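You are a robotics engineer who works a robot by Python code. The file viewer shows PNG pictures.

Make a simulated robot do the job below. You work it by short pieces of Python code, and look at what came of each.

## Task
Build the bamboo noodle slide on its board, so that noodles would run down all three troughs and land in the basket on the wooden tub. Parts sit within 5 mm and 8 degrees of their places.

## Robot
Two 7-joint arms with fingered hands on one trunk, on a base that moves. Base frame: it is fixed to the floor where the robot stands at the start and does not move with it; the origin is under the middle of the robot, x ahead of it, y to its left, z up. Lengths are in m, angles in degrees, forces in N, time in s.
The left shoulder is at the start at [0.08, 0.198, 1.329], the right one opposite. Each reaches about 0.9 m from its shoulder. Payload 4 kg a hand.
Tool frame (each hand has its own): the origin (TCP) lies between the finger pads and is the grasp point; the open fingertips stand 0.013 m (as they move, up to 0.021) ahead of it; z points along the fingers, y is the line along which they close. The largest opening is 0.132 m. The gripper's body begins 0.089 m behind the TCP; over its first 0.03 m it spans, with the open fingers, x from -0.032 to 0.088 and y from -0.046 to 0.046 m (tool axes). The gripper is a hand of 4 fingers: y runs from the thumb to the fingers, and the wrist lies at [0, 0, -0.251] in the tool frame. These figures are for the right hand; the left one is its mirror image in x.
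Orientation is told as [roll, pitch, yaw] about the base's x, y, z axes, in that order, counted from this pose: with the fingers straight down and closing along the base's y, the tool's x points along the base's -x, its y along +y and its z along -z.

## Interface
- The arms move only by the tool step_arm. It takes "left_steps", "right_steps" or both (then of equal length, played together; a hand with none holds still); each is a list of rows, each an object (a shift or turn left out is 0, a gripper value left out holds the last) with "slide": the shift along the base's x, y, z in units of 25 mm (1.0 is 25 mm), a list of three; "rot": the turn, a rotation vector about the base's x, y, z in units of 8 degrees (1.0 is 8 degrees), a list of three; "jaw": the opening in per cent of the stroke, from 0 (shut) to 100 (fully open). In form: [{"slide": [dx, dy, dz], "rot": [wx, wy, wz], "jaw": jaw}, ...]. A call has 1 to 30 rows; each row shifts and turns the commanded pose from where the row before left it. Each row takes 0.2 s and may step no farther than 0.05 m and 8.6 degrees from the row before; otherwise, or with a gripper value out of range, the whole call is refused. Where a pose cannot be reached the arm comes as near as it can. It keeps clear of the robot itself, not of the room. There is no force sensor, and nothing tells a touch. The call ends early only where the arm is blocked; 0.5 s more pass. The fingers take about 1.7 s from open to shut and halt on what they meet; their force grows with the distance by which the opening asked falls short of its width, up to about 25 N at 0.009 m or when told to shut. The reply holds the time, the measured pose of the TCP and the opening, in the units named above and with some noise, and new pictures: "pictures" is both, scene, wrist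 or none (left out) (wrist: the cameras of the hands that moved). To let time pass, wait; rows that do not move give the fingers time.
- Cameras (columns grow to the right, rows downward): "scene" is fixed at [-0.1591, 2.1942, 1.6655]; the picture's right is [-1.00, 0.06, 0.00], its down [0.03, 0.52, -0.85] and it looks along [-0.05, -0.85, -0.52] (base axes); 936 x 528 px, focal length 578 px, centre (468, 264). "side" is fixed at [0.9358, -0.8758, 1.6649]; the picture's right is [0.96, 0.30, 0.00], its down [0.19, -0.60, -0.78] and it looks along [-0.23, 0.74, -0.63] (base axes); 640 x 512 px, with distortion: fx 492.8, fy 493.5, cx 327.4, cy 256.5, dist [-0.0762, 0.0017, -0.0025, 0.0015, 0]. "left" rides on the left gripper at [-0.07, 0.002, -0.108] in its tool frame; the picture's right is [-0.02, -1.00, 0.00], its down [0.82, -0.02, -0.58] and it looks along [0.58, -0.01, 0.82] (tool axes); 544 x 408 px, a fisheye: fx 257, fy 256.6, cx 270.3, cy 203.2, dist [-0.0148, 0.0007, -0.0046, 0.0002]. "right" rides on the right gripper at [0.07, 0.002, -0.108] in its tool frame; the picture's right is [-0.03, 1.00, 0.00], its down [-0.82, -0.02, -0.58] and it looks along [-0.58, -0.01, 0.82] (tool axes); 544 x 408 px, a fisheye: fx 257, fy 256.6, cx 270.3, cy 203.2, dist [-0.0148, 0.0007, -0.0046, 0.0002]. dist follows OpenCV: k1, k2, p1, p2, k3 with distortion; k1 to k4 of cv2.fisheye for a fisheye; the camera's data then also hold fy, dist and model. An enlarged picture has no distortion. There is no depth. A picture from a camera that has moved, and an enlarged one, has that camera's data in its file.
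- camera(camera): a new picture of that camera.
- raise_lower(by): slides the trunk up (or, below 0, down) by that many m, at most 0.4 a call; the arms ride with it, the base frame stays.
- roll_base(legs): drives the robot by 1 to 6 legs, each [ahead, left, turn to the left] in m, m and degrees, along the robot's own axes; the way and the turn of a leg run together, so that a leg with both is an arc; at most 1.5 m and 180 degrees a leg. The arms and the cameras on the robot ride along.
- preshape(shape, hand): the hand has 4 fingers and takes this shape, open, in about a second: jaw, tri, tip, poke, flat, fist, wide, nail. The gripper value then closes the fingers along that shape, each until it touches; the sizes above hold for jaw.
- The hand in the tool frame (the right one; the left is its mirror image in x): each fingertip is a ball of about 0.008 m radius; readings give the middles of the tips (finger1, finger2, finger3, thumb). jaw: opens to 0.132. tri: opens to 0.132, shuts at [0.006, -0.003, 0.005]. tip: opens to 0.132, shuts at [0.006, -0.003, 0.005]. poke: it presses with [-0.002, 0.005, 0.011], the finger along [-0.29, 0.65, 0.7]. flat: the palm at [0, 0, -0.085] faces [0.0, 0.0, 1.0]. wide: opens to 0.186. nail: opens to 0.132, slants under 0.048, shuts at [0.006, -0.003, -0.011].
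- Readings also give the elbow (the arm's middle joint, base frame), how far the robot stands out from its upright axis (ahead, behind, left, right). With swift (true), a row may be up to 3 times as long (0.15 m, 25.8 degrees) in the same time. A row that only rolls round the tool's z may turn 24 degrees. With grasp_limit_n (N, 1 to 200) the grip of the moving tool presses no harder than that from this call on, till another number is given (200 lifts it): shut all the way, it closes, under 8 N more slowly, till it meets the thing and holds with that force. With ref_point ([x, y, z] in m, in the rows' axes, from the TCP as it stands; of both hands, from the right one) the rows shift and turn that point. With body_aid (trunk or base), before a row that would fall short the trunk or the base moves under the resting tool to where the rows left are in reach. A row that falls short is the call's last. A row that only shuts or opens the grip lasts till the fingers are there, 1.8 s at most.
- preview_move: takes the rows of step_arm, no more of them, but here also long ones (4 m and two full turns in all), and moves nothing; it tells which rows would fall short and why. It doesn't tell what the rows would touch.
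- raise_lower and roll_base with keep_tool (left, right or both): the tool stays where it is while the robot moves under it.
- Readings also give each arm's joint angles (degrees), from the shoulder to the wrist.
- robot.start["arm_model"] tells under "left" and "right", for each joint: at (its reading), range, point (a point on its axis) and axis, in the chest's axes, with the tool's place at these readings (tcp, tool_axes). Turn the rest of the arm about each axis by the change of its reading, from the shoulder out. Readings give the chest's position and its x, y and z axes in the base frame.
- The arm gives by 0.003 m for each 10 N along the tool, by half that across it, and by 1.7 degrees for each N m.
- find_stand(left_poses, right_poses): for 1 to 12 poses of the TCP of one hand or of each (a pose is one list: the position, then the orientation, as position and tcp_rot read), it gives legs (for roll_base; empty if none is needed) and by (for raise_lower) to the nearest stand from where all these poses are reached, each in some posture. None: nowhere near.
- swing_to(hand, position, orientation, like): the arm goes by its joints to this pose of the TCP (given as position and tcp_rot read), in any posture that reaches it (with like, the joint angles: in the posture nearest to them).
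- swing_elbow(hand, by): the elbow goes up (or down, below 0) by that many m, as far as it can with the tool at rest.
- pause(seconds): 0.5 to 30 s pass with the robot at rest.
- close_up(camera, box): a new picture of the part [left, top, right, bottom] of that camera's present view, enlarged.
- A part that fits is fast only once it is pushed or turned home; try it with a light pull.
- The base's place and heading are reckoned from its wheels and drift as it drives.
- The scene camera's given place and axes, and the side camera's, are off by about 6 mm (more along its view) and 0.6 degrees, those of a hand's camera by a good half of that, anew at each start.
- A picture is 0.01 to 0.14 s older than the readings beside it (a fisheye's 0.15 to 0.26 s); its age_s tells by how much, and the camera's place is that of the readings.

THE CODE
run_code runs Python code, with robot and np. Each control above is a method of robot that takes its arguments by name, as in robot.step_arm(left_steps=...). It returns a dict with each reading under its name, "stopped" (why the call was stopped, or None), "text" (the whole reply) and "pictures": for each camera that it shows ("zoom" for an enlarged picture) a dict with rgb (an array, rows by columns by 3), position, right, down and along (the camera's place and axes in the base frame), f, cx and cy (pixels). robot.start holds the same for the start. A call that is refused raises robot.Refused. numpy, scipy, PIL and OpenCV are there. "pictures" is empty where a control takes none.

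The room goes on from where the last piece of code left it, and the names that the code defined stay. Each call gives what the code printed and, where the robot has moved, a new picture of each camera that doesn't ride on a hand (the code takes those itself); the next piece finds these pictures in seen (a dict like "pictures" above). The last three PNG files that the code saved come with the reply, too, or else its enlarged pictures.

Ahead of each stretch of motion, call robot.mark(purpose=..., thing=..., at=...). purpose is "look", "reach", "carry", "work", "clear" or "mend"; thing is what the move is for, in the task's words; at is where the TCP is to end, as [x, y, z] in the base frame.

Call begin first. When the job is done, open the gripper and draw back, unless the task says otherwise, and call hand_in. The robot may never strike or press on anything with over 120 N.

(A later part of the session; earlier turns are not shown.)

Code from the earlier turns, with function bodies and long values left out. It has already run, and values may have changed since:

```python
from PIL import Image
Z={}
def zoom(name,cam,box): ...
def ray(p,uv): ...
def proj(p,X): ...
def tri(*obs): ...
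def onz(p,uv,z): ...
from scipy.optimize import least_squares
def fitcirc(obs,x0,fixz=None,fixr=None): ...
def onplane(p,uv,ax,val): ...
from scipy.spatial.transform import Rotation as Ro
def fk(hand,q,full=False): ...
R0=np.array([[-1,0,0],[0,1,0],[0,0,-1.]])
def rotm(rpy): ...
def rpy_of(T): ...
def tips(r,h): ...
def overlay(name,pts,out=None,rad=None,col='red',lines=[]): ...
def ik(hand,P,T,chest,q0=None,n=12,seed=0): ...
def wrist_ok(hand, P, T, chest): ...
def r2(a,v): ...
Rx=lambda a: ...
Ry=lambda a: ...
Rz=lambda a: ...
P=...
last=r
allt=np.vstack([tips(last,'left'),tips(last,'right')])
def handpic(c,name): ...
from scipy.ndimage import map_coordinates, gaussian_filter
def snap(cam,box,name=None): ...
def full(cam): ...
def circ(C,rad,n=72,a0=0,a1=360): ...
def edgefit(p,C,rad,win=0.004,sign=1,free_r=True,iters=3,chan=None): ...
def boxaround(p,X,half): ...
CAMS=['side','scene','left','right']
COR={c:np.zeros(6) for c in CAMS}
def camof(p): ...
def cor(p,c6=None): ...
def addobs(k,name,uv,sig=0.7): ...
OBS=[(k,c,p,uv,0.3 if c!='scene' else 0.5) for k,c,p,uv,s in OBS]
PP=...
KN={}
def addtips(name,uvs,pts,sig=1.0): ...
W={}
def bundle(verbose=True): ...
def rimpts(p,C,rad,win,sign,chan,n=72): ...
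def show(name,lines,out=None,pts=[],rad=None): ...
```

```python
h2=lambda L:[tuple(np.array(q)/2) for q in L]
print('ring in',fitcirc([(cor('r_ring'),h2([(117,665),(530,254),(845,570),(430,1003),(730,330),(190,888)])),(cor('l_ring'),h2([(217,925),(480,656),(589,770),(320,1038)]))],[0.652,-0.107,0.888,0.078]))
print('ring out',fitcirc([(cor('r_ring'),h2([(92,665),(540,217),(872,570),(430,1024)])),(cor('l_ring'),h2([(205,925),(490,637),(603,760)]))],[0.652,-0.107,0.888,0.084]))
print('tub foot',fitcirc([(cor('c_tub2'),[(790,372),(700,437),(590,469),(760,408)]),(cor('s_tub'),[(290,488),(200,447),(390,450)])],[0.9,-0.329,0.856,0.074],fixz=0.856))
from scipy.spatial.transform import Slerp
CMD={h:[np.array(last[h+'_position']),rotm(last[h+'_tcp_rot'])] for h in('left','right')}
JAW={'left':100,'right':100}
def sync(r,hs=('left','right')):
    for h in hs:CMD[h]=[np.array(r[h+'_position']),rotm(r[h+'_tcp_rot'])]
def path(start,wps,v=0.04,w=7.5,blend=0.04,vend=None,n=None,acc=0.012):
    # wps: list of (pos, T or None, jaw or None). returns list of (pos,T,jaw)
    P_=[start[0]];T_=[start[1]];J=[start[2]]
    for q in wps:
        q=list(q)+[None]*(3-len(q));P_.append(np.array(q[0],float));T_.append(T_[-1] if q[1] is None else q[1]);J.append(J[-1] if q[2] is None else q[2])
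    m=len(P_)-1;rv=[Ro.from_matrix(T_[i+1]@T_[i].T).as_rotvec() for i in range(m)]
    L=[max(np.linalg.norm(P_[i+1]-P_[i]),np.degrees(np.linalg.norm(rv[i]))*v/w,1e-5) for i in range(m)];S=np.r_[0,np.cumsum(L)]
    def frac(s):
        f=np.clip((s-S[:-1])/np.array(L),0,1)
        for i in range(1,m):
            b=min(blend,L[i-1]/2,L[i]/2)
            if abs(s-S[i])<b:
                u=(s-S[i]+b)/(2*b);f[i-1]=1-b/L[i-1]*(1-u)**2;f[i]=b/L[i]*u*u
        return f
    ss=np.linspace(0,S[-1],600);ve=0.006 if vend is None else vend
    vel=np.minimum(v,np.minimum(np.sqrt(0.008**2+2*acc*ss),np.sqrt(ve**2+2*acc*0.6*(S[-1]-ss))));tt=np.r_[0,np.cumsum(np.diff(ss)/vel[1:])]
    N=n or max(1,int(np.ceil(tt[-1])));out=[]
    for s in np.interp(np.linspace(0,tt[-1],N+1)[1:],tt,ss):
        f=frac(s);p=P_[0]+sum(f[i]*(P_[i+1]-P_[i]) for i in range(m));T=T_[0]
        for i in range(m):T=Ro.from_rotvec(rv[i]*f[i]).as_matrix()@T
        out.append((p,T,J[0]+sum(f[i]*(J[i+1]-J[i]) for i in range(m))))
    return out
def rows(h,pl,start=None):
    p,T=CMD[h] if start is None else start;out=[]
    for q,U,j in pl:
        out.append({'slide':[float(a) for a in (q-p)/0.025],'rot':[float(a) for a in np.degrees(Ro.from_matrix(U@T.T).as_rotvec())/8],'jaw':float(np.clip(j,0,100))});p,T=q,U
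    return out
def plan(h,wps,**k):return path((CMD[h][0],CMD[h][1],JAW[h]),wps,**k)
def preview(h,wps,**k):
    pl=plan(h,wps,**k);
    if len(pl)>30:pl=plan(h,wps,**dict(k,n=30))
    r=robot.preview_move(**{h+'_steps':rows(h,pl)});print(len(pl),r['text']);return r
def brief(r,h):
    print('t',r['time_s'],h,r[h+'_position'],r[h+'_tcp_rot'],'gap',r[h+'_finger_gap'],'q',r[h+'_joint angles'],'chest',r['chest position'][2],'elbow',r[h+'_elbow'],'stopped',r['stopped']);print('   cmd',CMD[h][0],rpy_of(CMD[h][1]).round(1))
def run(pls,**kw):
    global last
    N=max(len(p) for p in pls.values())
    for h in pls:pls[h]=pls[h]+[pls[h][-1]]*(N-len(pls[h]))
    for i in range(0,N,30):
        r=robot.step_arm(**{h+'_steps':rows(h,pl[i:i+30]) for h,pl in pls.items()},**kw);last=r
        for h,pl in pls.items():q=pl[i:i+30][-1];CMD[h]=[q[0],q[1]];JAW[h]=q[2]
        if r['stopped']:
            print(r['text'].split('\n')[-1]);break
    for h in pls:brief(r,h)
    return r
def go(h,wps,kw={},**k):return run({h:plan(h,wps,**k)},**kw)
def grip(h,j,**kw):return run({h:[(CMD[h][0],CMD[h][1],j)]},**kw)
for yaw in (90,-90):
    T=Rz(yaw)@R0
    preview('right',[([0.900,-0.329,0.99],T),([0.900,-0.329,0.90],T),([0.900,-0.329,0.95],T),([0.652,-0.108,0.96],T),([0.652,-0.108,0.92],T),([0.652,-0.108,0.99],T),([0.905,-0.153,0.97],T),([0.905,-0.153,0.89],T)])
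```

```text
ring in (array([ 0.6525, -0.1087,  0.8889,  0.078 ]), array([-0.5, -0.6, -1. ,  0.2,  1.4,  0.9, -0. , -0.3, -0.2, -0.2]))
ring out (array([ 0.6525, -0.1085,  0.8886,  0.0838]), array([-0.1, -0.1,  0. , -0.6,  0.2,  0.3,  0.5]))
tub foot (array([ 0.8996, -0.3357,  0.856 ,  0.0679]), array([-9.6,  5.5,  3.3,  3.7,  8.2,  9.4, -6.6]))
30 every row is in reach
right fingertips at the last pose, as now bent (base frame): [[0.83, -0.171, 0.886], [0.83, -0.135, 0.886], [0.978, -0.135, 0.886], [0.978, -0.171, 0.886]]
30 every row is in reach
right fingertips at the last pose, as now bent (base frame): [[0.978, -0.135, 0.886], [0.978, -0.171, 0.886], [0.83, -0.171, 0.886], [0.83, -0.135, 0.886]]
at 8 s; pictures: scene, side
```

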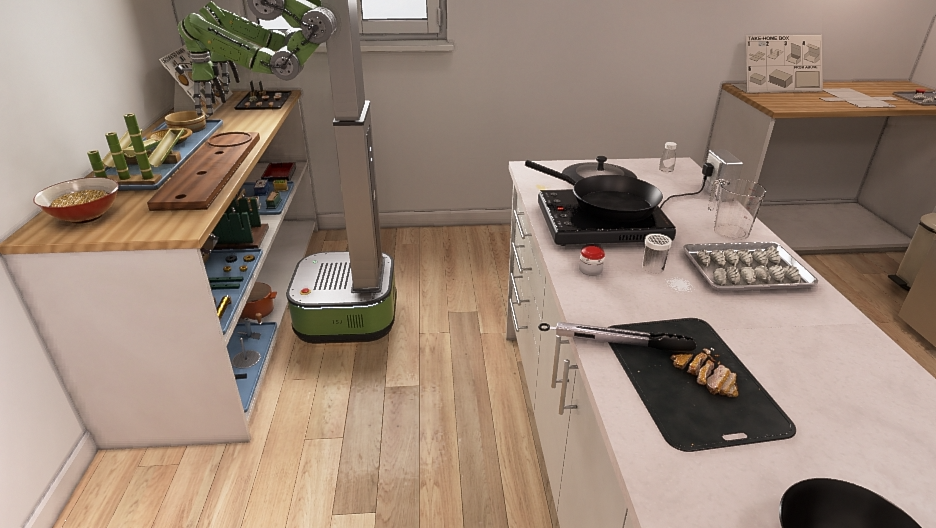

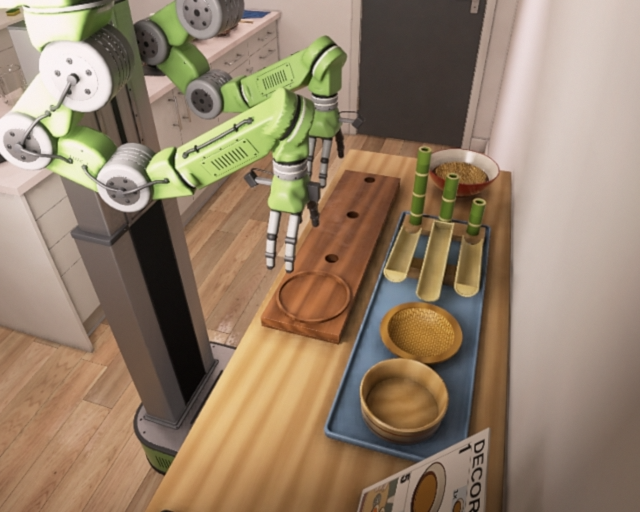

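```python
TR=Rz(90)@R0
robot.mark(purpose='reach',thing='wooden tub',at=[0.900,-0.329,0.877])
r=robot.preshape(shape='wide',hand='right');print(r['right_fingertips'],r['right_finger_gap'],r['stopped'])
r=go('right',[([0.900,-0.329,1.0],TR),([0.900,-0.329,0.925],TR)],blend=0.06)
print(tips(r,'right'))
zoom('s_a','side',[310,250,520,450]);zoom('c_a','scene',[130,70,240,145]);handpic('right','right2');Z['right2']['cam']='right'
```

```text
[[0.018, 0.1019, -0.0118], [-0.0177, 0.1019, -0.0119], [-0.0178, -0.1023, -0.0118], [0.0187, -0.1009, -0.0135]] 0.1855 None
t 13.5 right [0.8997, -0.3279, 0.9271] [0.1, -0.1, 90.1] gap 0.1856 q [7.0, 30.9, 32.5, 22.2, 147.8, 103.4, -39.4] chest 1.4254 elbow [0.5973, -0.2914, 1.2361] stopped None
   cmd [ 0.9   -0.329  0.925] [ 0.  0. 90.]
[[ 0.7976 -0.3456  0.9401]
 [ 0.7972 -0.31    0.9414]
 [ 1.0026 -0.3093  0.9397]
 [ 1.0007 -0.3464  0.9404]]
at 14 s; pictures: scene, side, s_a.png, c_a.png, right2.png
```

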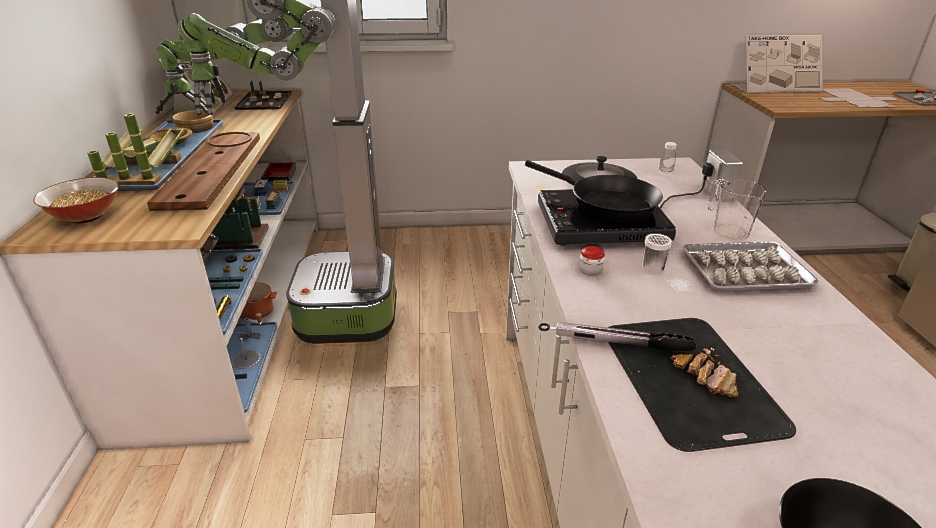

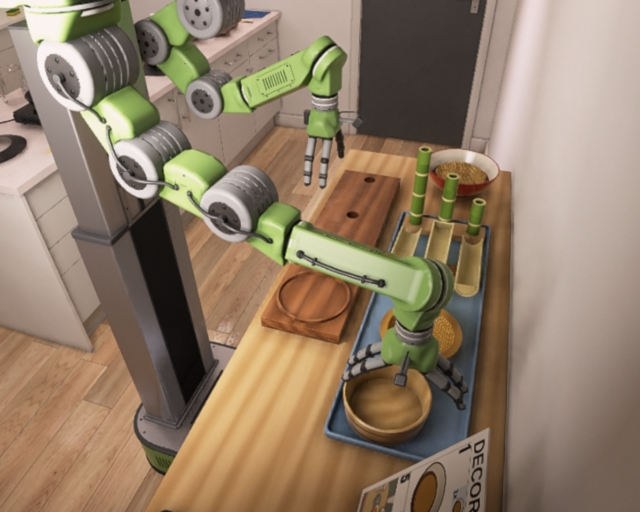

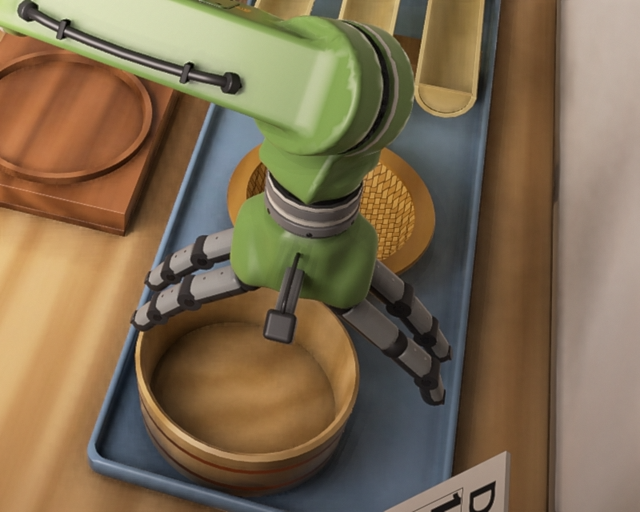

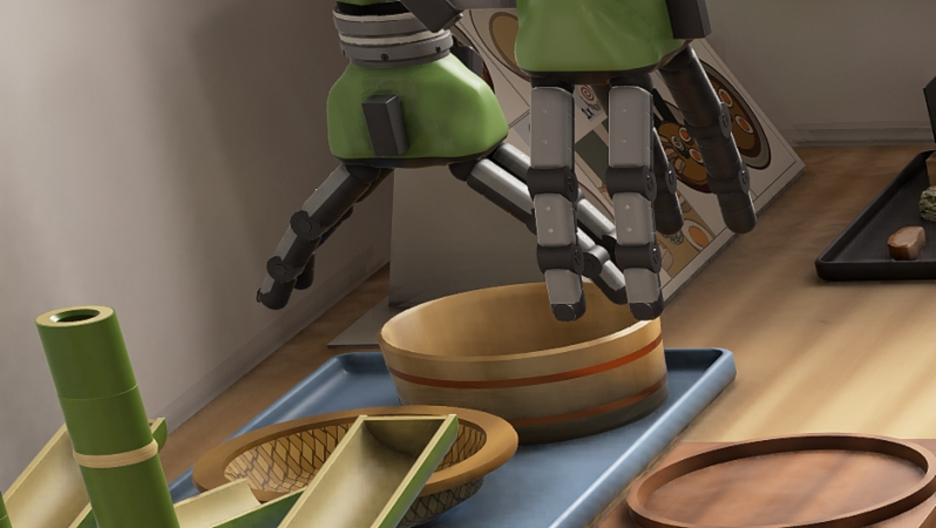

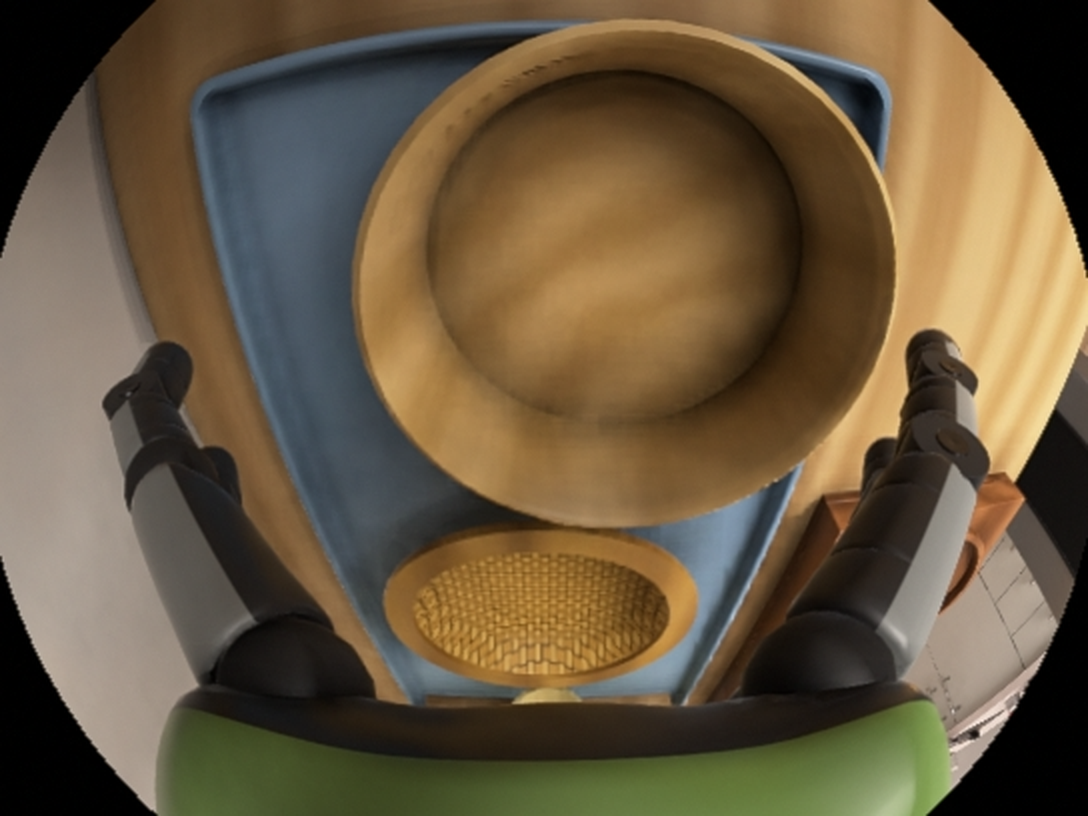

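```python
print('tub',fitcirc([(cor('right2'),h2([(352,290),(895,270),(630,19),(615,527),(430,105),(830,100),(425,455),(820,445)])),(cor('s_a'),[(136,350),(359,375),(240,455)]),(cor('c_a'),[(378,337),(520,356)])],[0.875,-0.33,0.913,0.079]))
print('basket',fitcirc([(cor('right2'),h2([(384,600),(698,595),(545,687),(500,528)])),(cor('c_a'),[(191,480),(519,440),(400,405)]),(cor('s_a'),[(228,190),(435,220)])],[0.905,-0.153,0.893,0.085]))
a=robot.start['pictures']['side']['rgb'].astype(int);b=seen['side']['rgb'].astype(int)
Image.fromarray(np.clip(np.abs(a-b)*3,0,255).astype('uint8')).resize((960,768)).save('a.png')
r=robot.pause(seconds=0.5);brief(r,'right')
```

```text
tub (array([ 0.8734, -0.337 ,  0.9149,  0.0785]), array([-2.4,  2.9,  0.3, -0.2, -1.1,  1.8, -1.6,  0.5, -4.6,  2.3,  0.5,  1.9,  0.4]))
basket (array([ 0.9046, -0.1508,  0.894 ,  0.0859]), array([-0.6,  2.9,  0.2,  0. , -0.8, -1.5, -1.3,  0.2,  1.8]))
t 14.0 right [0.8994, -0.3283, 0.927] [0.1, -0.2, 90.1] gap 0.1856 q [7.0, 30.9, 32.5, 22.2, 147.8, 103.4, -39.4] chest 1.4254 elbow [0.5973, -0.2914, 1.2361] stopped None
   cmd [ 0.9   -0.329  0.925] [ 0.  0. 90.]
at 14 s; pictures: scene, side, a.png
```

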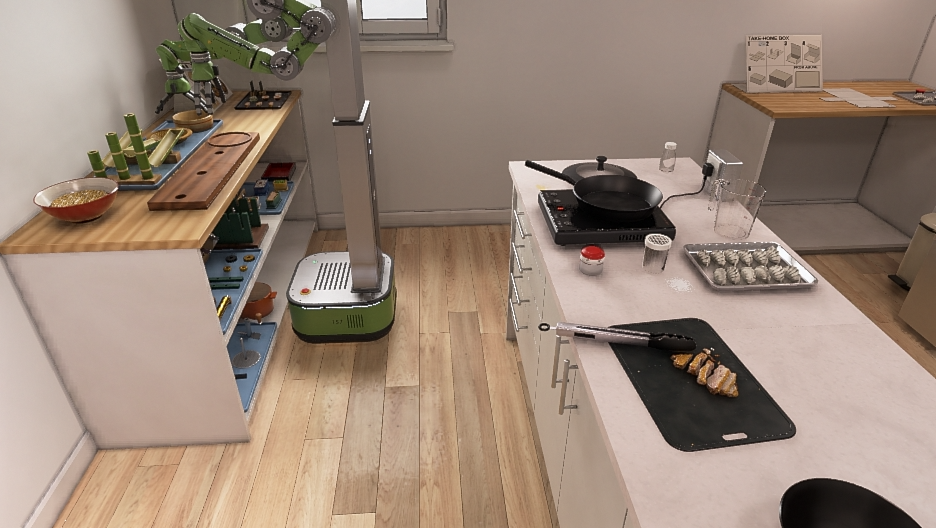

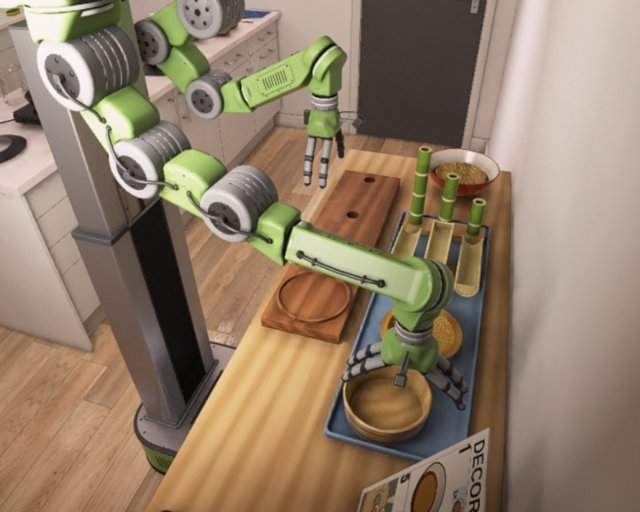

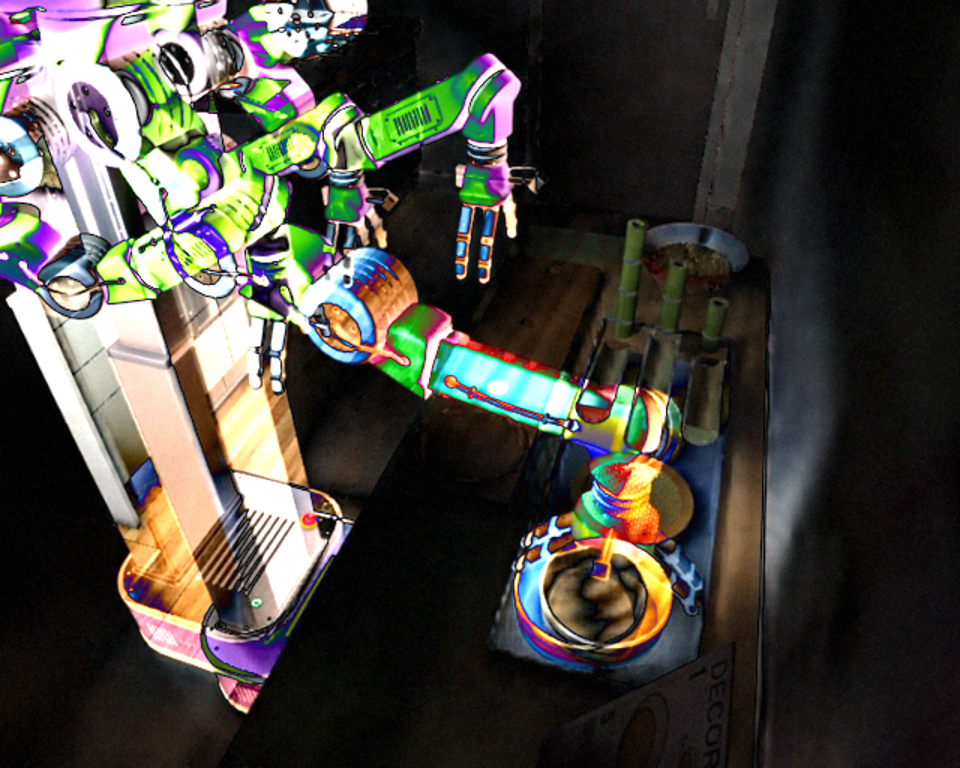

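```python
CMD['right'][0]=CMD['right'][0]+[-0.0005,0.0009,0.002]
robot.mark(purpose='reach',thing='wooden tub',at=[0.8734,-0.337,0.898])
r=go('right',[([0.8734,-0.337,0.922],TR),([0.8734,-0.337,0.898],TR)],blend=0.012)
r=grip('right',60,grasp_limit_n=18)
print(r['right_fingertips']);print(tips(r,'right'))
zoom('s_a','side',[320,320,480,460]);zoom('c_a','scene',[150,85,230,140]);handpic('right','right3');Z['right3']['cam']='right'
```

```text
t 15.2 right [0.8729, -0.3373, 0.897] [0.2, -0.2, 90.2] gap 0.1856 q [8.4, 23.3, 35.5, 25.8, 148.4, 102.1, -40.2] chest 1.4253 elbow [0.5743, -0.2915, 1.2162] stopped None
   cmd [ 0.8734 -0.337   0.898 ] [ 0.  0. 90.]
t 16.4 right [0.8721, -0.3373, 0.8988] [0.1, -0.2, 90.1] gap 0.1584 q [8.4, 23.4, 35.6, 25.8, 148.3, 102.2, -40.2] chest 1.425 elbow [0.5743, -0.2915, 1.2162] stopped None
   cmd [ 0.8734 -0.337   0.898 ] [ 0.  0. 90.]
[[0.0181, 0.0835, -0.0022], [-0.017, 0.0842, -0.002], [-0.0178, -0.0864, -0.0027], [0.0185, -0.0838, -0.0018]]
[[ 0.7886 -0.3556  0.9011]
 [ 0.7879 -0.3205  0.901 ]
 [ 0.9585 -0.3194  0.9014]
 [ 0.9559 -0.3557  0.9004]]
at 16 s; pictures: scene, side, s_a.png, c_a.png, right3.png
```

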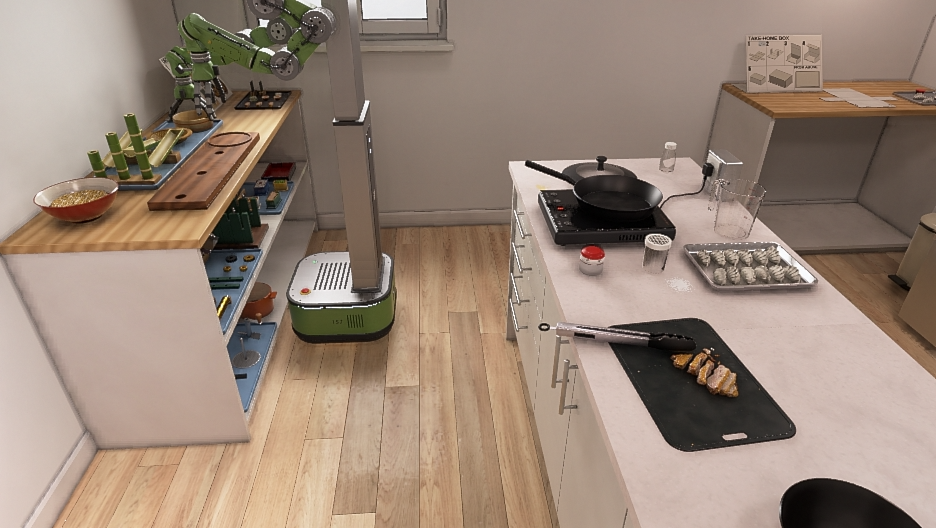

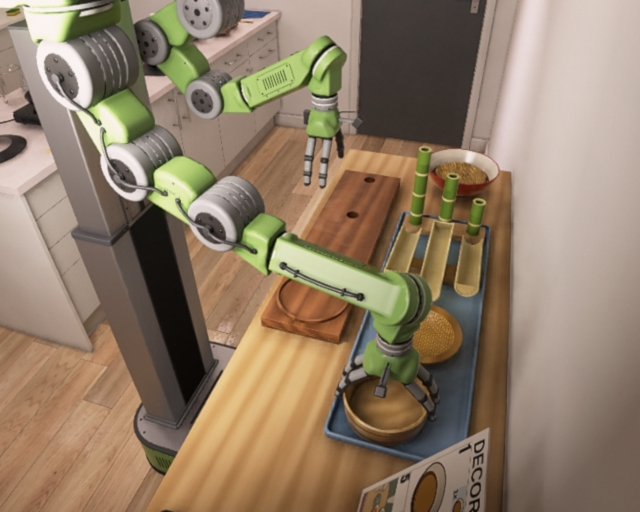

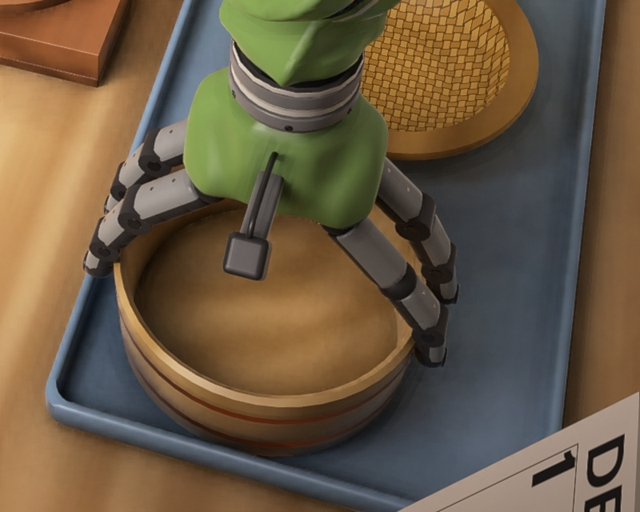

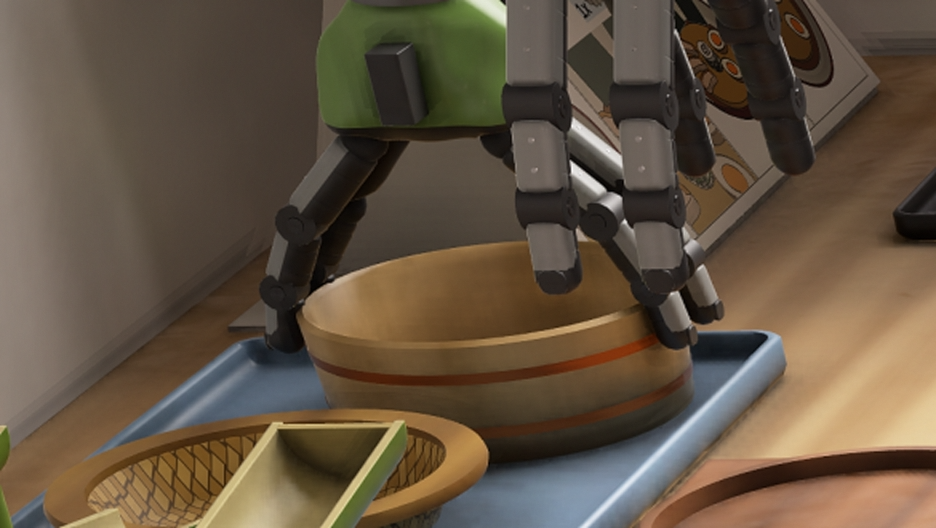

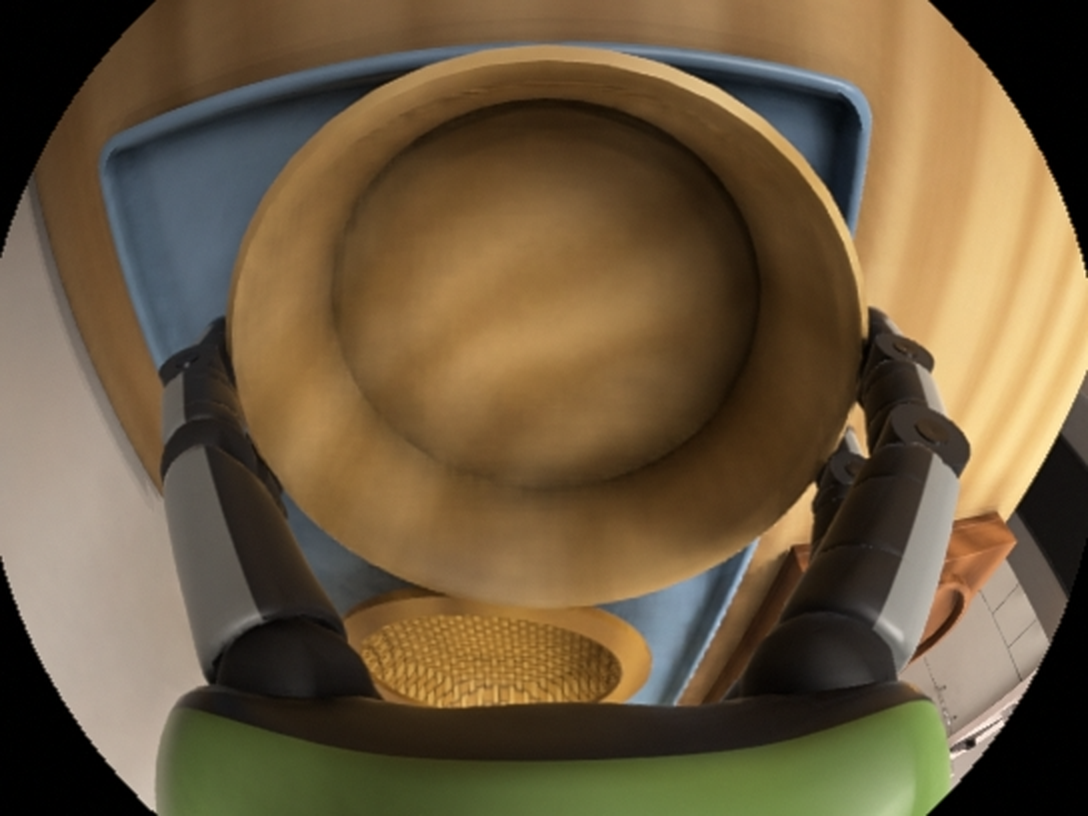

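```python
robot.mark(purpose='carry',thing='wooden tub',at=[0.6525,-0.1087,0.924])
r=go('right',[([0.8734,-0.337,0.975],TR),([0.6528,-0.1087,0.975],TR),([0.6528,-0.1087,0.944],TR)],blend=0.035,v=0.035)
print(r['right_fingertips'])
zoom('s_a','side',[245,220,385,345]);zoom('c_a','scene',[190,100,280,160]);handpic('right','right3');Z['right3']['cam']='right'
```

```text
t 19.9 right [0.6524, -0.1084, 0.9441] [0.1, -0.1, 90.1] gap 0.1594 q [-26.4, -34.2, 70.0, 65.0, 135.8, 125.7, -17.8] chest 1.428 elbow [0.3771, -0.2455, 1.1735] stopped None
   cmd [ 0.6528 -0.1087  0.944 ] [ 0.  0. 90.]
[[0.0181, 0.0835, -0.0022], [-0.017, 0.0842, -0.002], [-0.0178, -0.085, -0.0019], [0.0185, -0.0838, -0.0018]]
at 20 s; pictures: scene, side, s_a.png, c_a.png, right3.png
```

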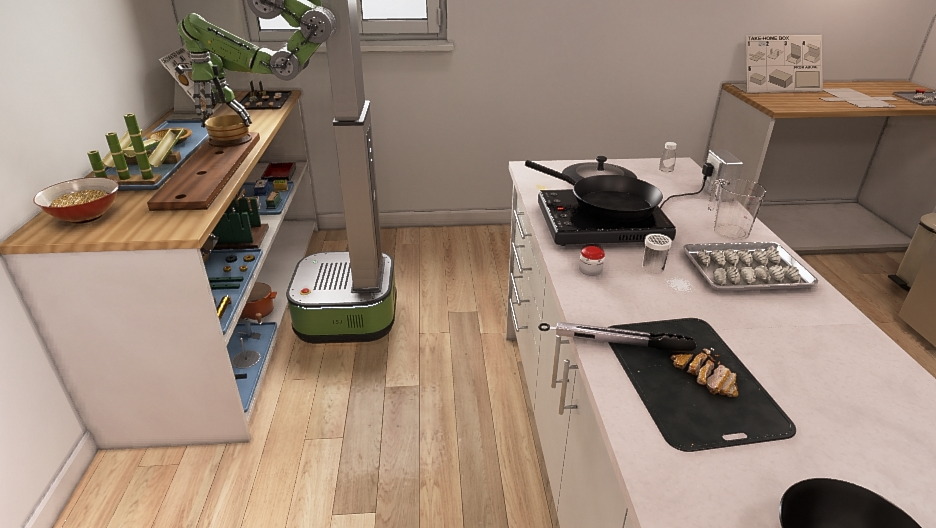

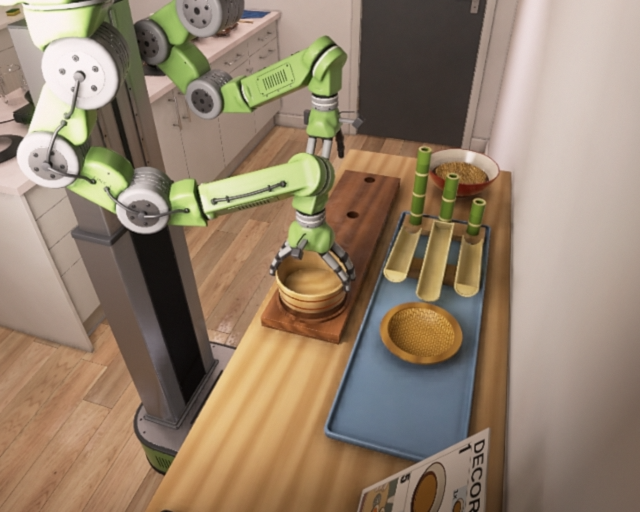

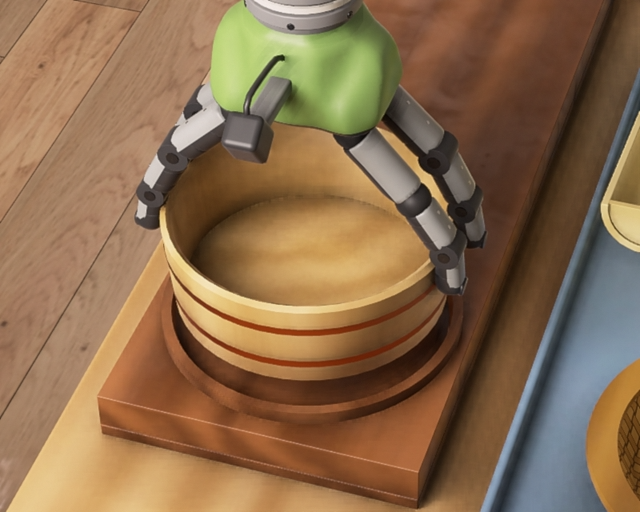

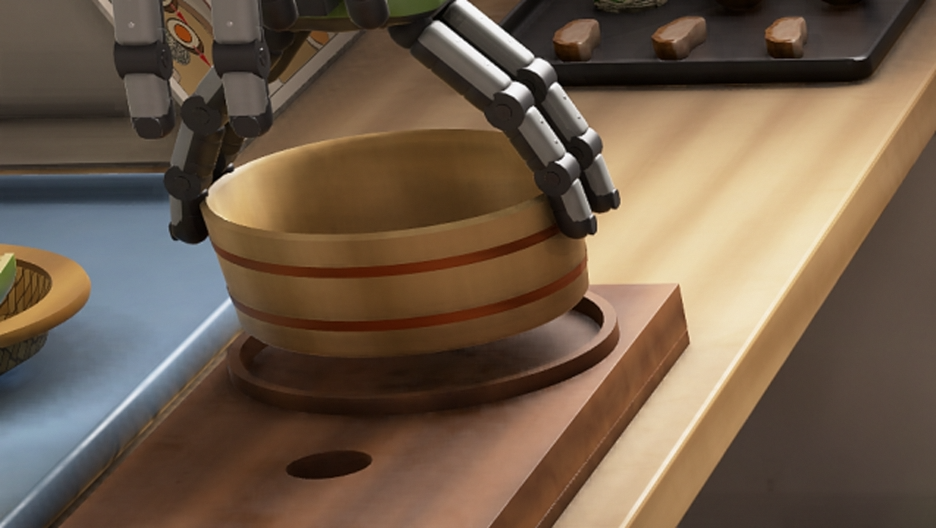

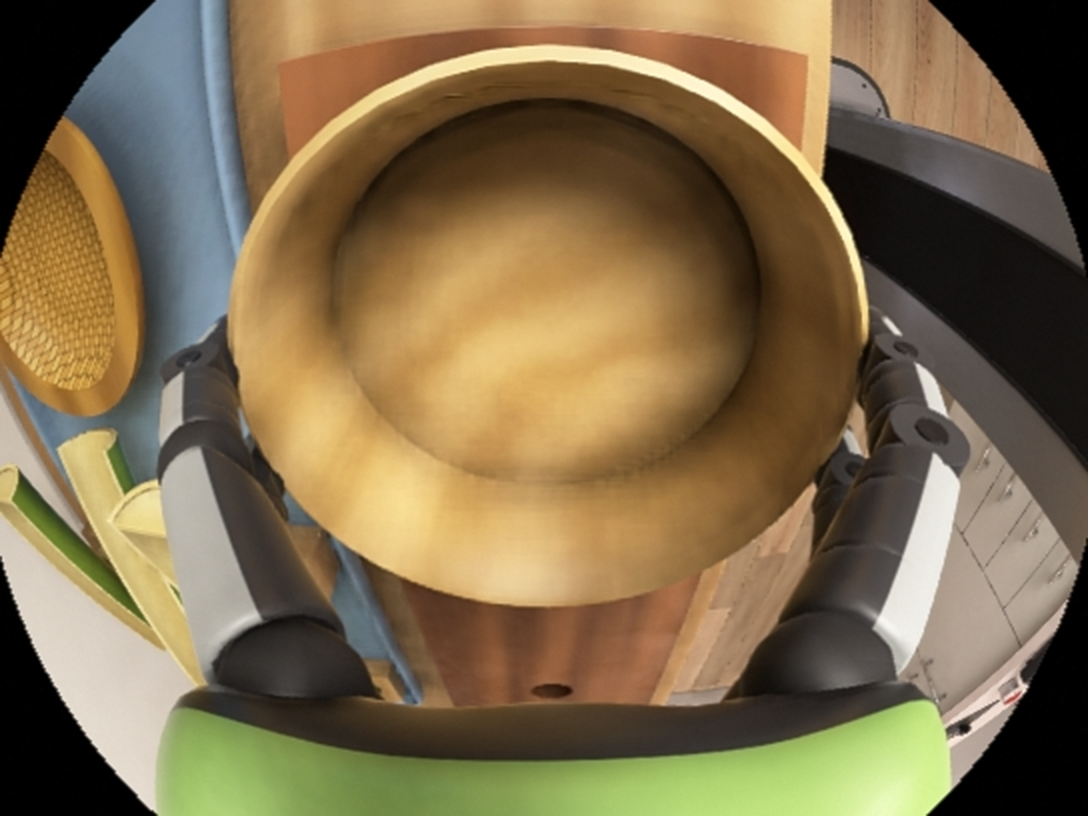

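```python
print('foot',fitcirc([(cor('c_a'),[(380,357),(300,352),(250,335),(480,346),(560,318),(588,288)]),(cor('s_a'),[(305,380),(230,365),(185,328),(380,365),(430,330)])],[0.652,-0.109,0.90,0.074]))
print('ring',fitcirc([(cor('c_a'),[(227,358),(619,318),(380,399)]),(cor('s_a'),[(161,312),(463,315),(310,411)])],[0.652,-0.109,0.889,0.084],fixr=0.084))
print('rim',fitcirc([(cor('c_a'),[(200,205),(440,129),(350,241),(260,234),(480,225)]),(cor('s_a'),[(160,218),(300,313),(220,293),(390,297)])],[0.652,-0.109,0.96,0.079]))
```

```text
foot (array([ 0.652 , -0.1092,  0.9044,  0.074 ]), array([-0.1,  0.6, -0.9, -1. ,  0.5,  1.8,  0.9, -1. , -2.5,  1.4, -0.2]))
ring (array([ 0.6513, -0.1067,  0.8895,  0.084 ]), array([ 0. ,  0. , -0. , -0.3, -0.3,  0.1]))
rim (array([ 0.6526, -0.1087,  0.9593,  0.0801]), array([ 0.6, -2.1, -1.1,  1.4, -2. ,  0.4, -0.5,  1.8, -1.2]))
at 20 s; pictures: none, as the robot has not moved
```

```python
robot.mark(purpose='carry',thing='wooden tub',at=[0.6526,-0.1082,0.9205])
r=go('right',[([0.6526,-0.1082,0.9205],TR)],v=0.012,vend=0.003)
robot.mark(purpose='clear',thing='wooden tub',at=[0.6526,-0.1082,0.98])
r=grip('right',100)
robot.mark(purpose='reach',thing='basket',at=[0.905,-0.152,0.884])
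r=go('right',[([0.6526,-0.1082,0.985],TR),([0.905,-0.152,0.975],TR),([0.905,-0.152,0.91],TR)],blend=0.035)
zoom('s_a','side',[255,240,500,400]);zoom('c_a','scene',[125,95,275,165]);handpic('right','right4');Z['right4']['cam']='right'
```

```text
t 20.8 right [0.6509, -0.1074, 0.9203] [0.0, -0.2, 90.1] gap 0.1592 q [-26.5, -32.4, 65.7, 64.8, 138.6, 121.2, -15.1] chest 1.4274 elbow [0.3778, -0.2458, 1.164] stopped None
   cmd [ 0.6526 -0.1082  0.9205] [ 0.  0. 90.]
t 22.2 right [0.6506, -0.1074, 0.9192] [0.1, -0.1, 90.1] gap 0.1859 q [-26.5, -32.4, 65.4, 64.8, 138.7, 120.9, -14.9] chest 1.4281 elbow [0.377, -0.2439, 1.1644] stopped None
   cmd [ 0.6526 -0.1082  0.9205] [ 0.  0. 90.]
t 25.4 right [0.9047, -0.15, 0.9091] [0.1, -0.1, 90.1] gap 0.1859 q [-11.1, 39.8, 18.8, 22.9, 150.3, 97.9, -18.8] chest 1.4288 elbow [0.6123, -0.2101, 1.238] stopped None
   cmd [ 0.905 -0.152  0.91 ] [ 0.  0. 90.]
at 25 s; pictures: scene, side, s_a.png, c_a.png, right4.png
```

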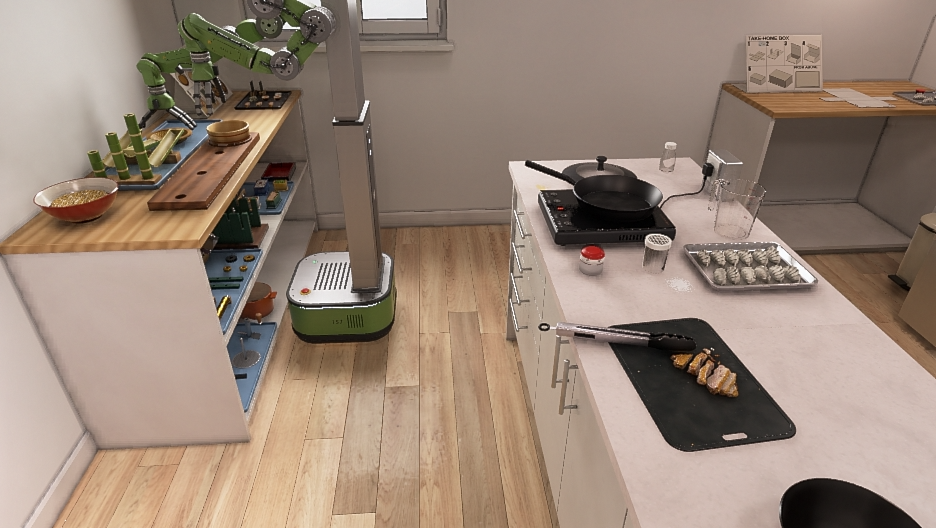

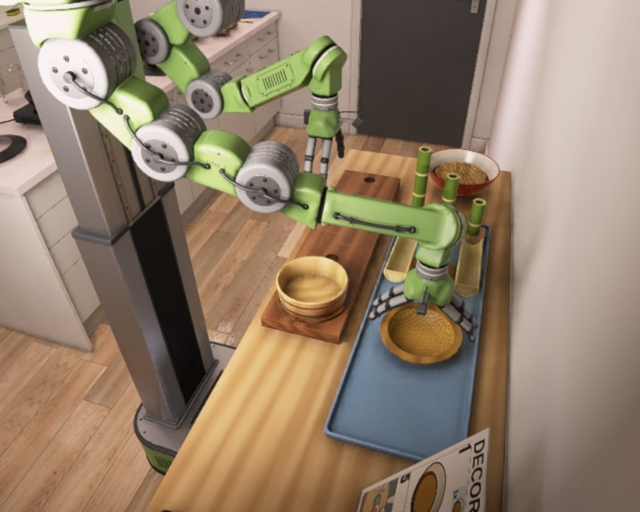

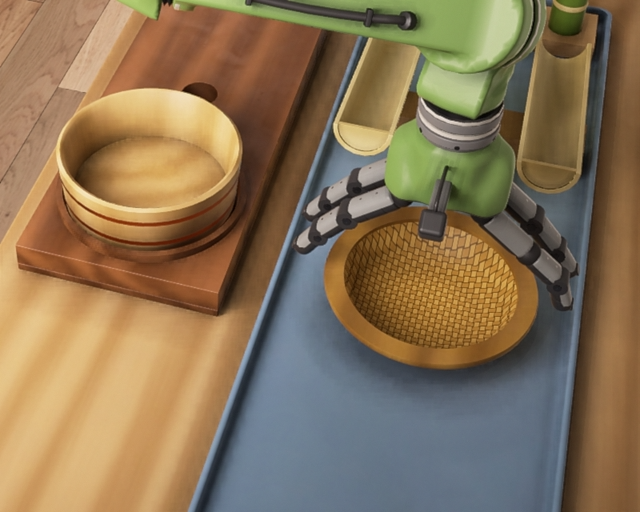

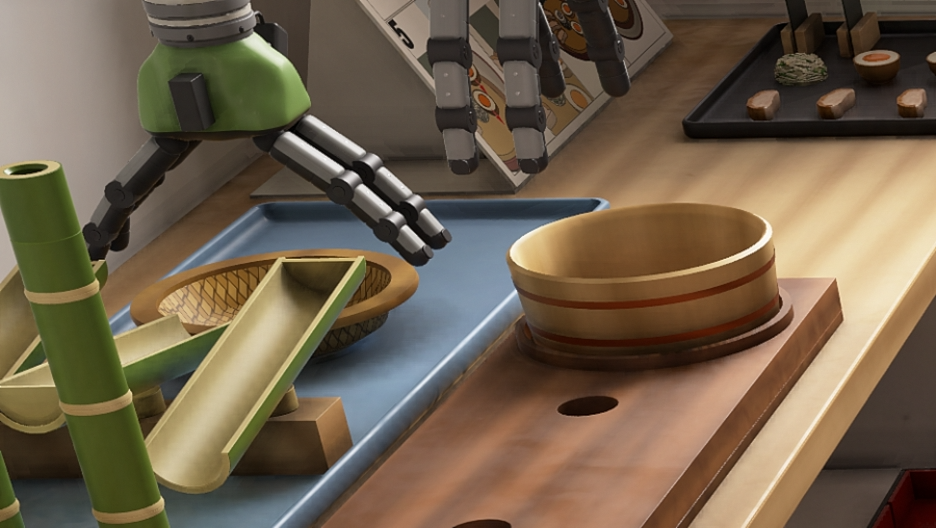

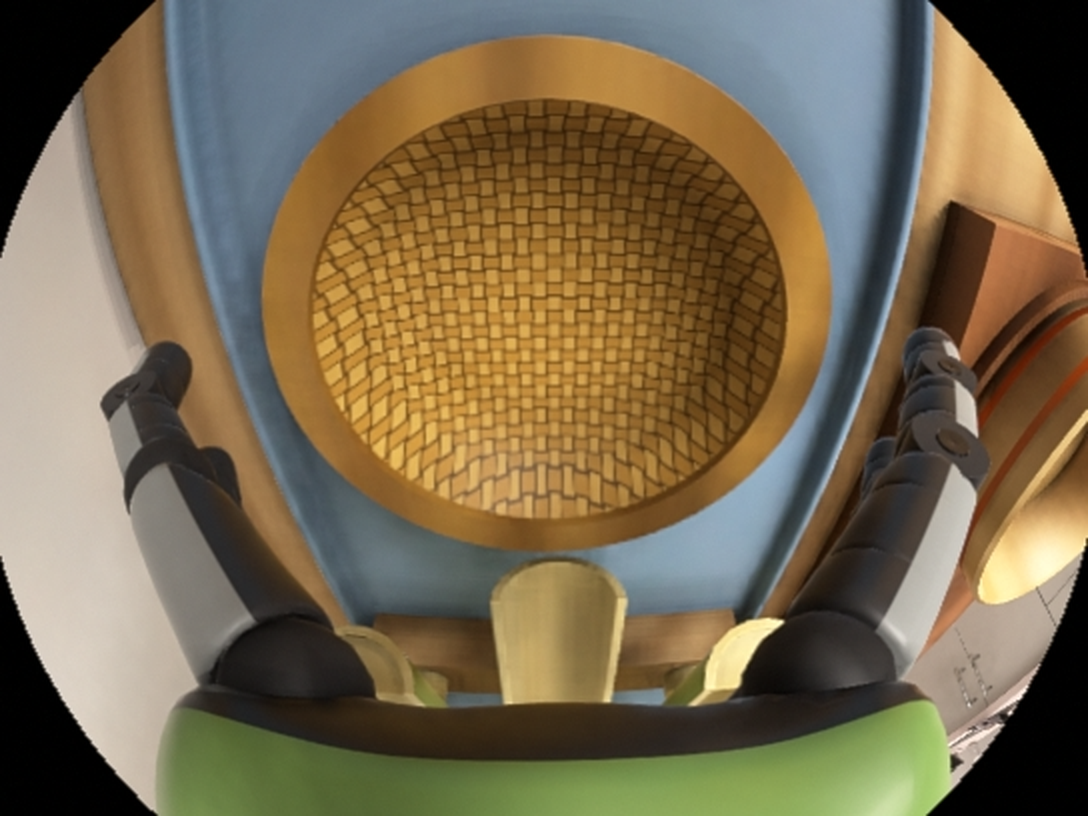

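```python
print('basket',fitcirc([(cor('right4'),h2([(262,300),(832,300),(550,35),(550,550),(340,118),(760,120),(345,475),(760,470)])),(cor('s_a'),[(324,268),(539,298),(430,365)])],[0.905,-0.153,0.894,0.085]))
print('tub',fitcirc([(cor('c_a'),[(507,258),(774,230),(660,203),(620,286)]),(cor('s_a'),[(56,150),(243,148),(150,89),(150,215)])],[0.652,-0.109,0.936,0.08]))
r=preview('right',[([0.905,-0.153,0.878],TR)])
```

```text
basket (array([ 0.9048, -0.1489,  0.8925,  0.0866]), array([-1.1,  1.1,  0.4,  0. , -0.4,  0.5, -0.3, -1.4, -0.4,  2.2, -1.4]))
tub (array([ 0.6518, -0.1101,  0.9355,  0.0803]), array([ 0.8,  0.5, -2.5, -2.3,  0.5, -0.1, -0.3, -0.2]))
3 every row is in reach
right fingertips at the last pose, as now bent (base frame): [[0.803, -0.171, 0.889], [0.801, -0.135, 0.89], [1.006, -0.135, 0.89], [1.005, -0.172, 0.891]]
at 25 s; pictures: scene, side
```

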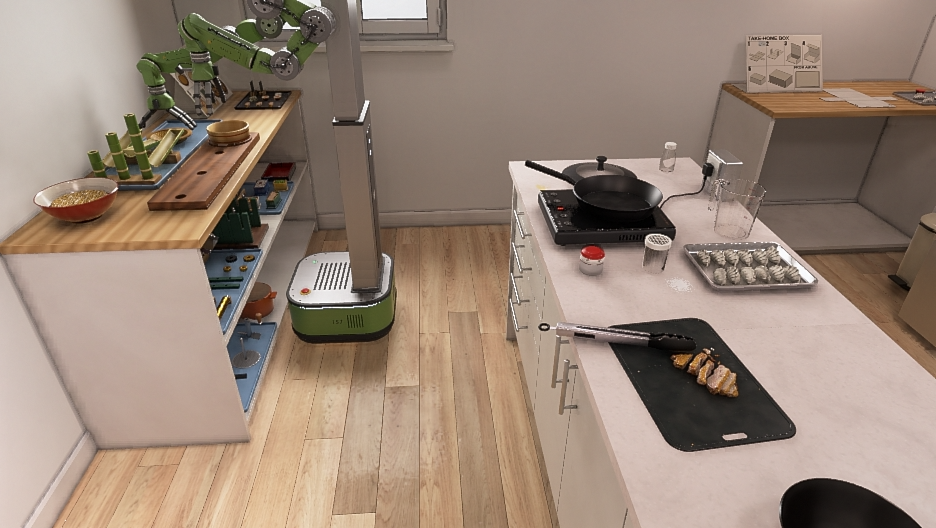

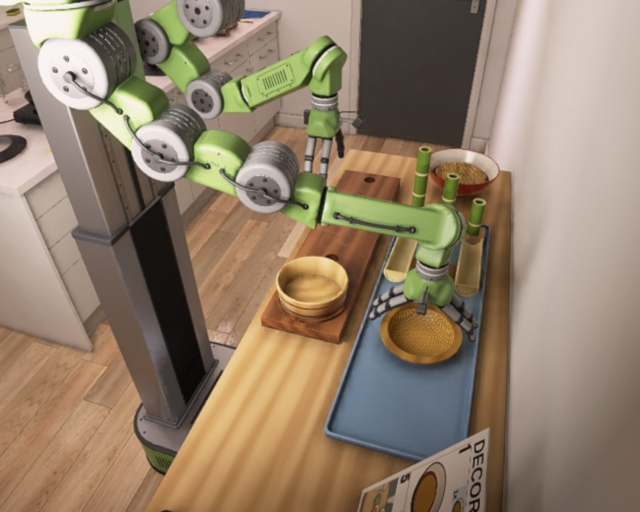

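```python
robot.mark(purpose='reach',thing='basket',at=[0.905,-0.151,0.878])
r=go('right',[([0.905,-0.1525,0.878],TR)],v=0.015)
r=grip('right',65,grasp_limit_n=12)
print(r['right_fingertips']);print(tips(r,'right'))
zoom('s_a','side',[350,280,500,390]);zoom('c_a','scene',[130,105,210,160]);handpic('right','right4');Z['right4']['cam']='right'
```

```text
t 26.4 right [0.9039, -0.152, 0.8755] [0.2, -0.1, 90.1] gap 0.1859 q [-11.0, 47.3, 7.3, 19.9, 154.1, 88.6, -15.1] chest 1.4288 elbow [0.6219, -0.2066, 1.2448] stopped None
   cmd [ 0.905  -0.1525  0.878 ] [ 0.  0. 90.]
t 27.4 right [0.9034, -0.1509, 0.8772] [0.1, -0.1, 90.1] gap 0.1696 q [-11.0, 47.1, 7.5, 20.0, 154.1, 88.8, -15.2] chest 1.4288 elbow [0.6219, -0.2066, 1.2448] stopped None
   cmd [ 0.905  -0.1525  0.878 ] [ 0.  0. 90.]
[[0.0182, 0.0912, -0.0055], [-0.0177, 0.0911, -0.006], [-0.0175, -0.0915, -0.0066], [0.0185, -0.0904, -0.0065]]
[[ 0.8122 -0.1693  0.8828]
 [ 0.8123 -0.1334  0.8834]
 [ 0.9949 -0.1333  0.8837]
 [ 0.9938 -0.1693  0.8835]]
at 27 s; pictures: scene, side, s_a.png, c_a.png, right4.png
```

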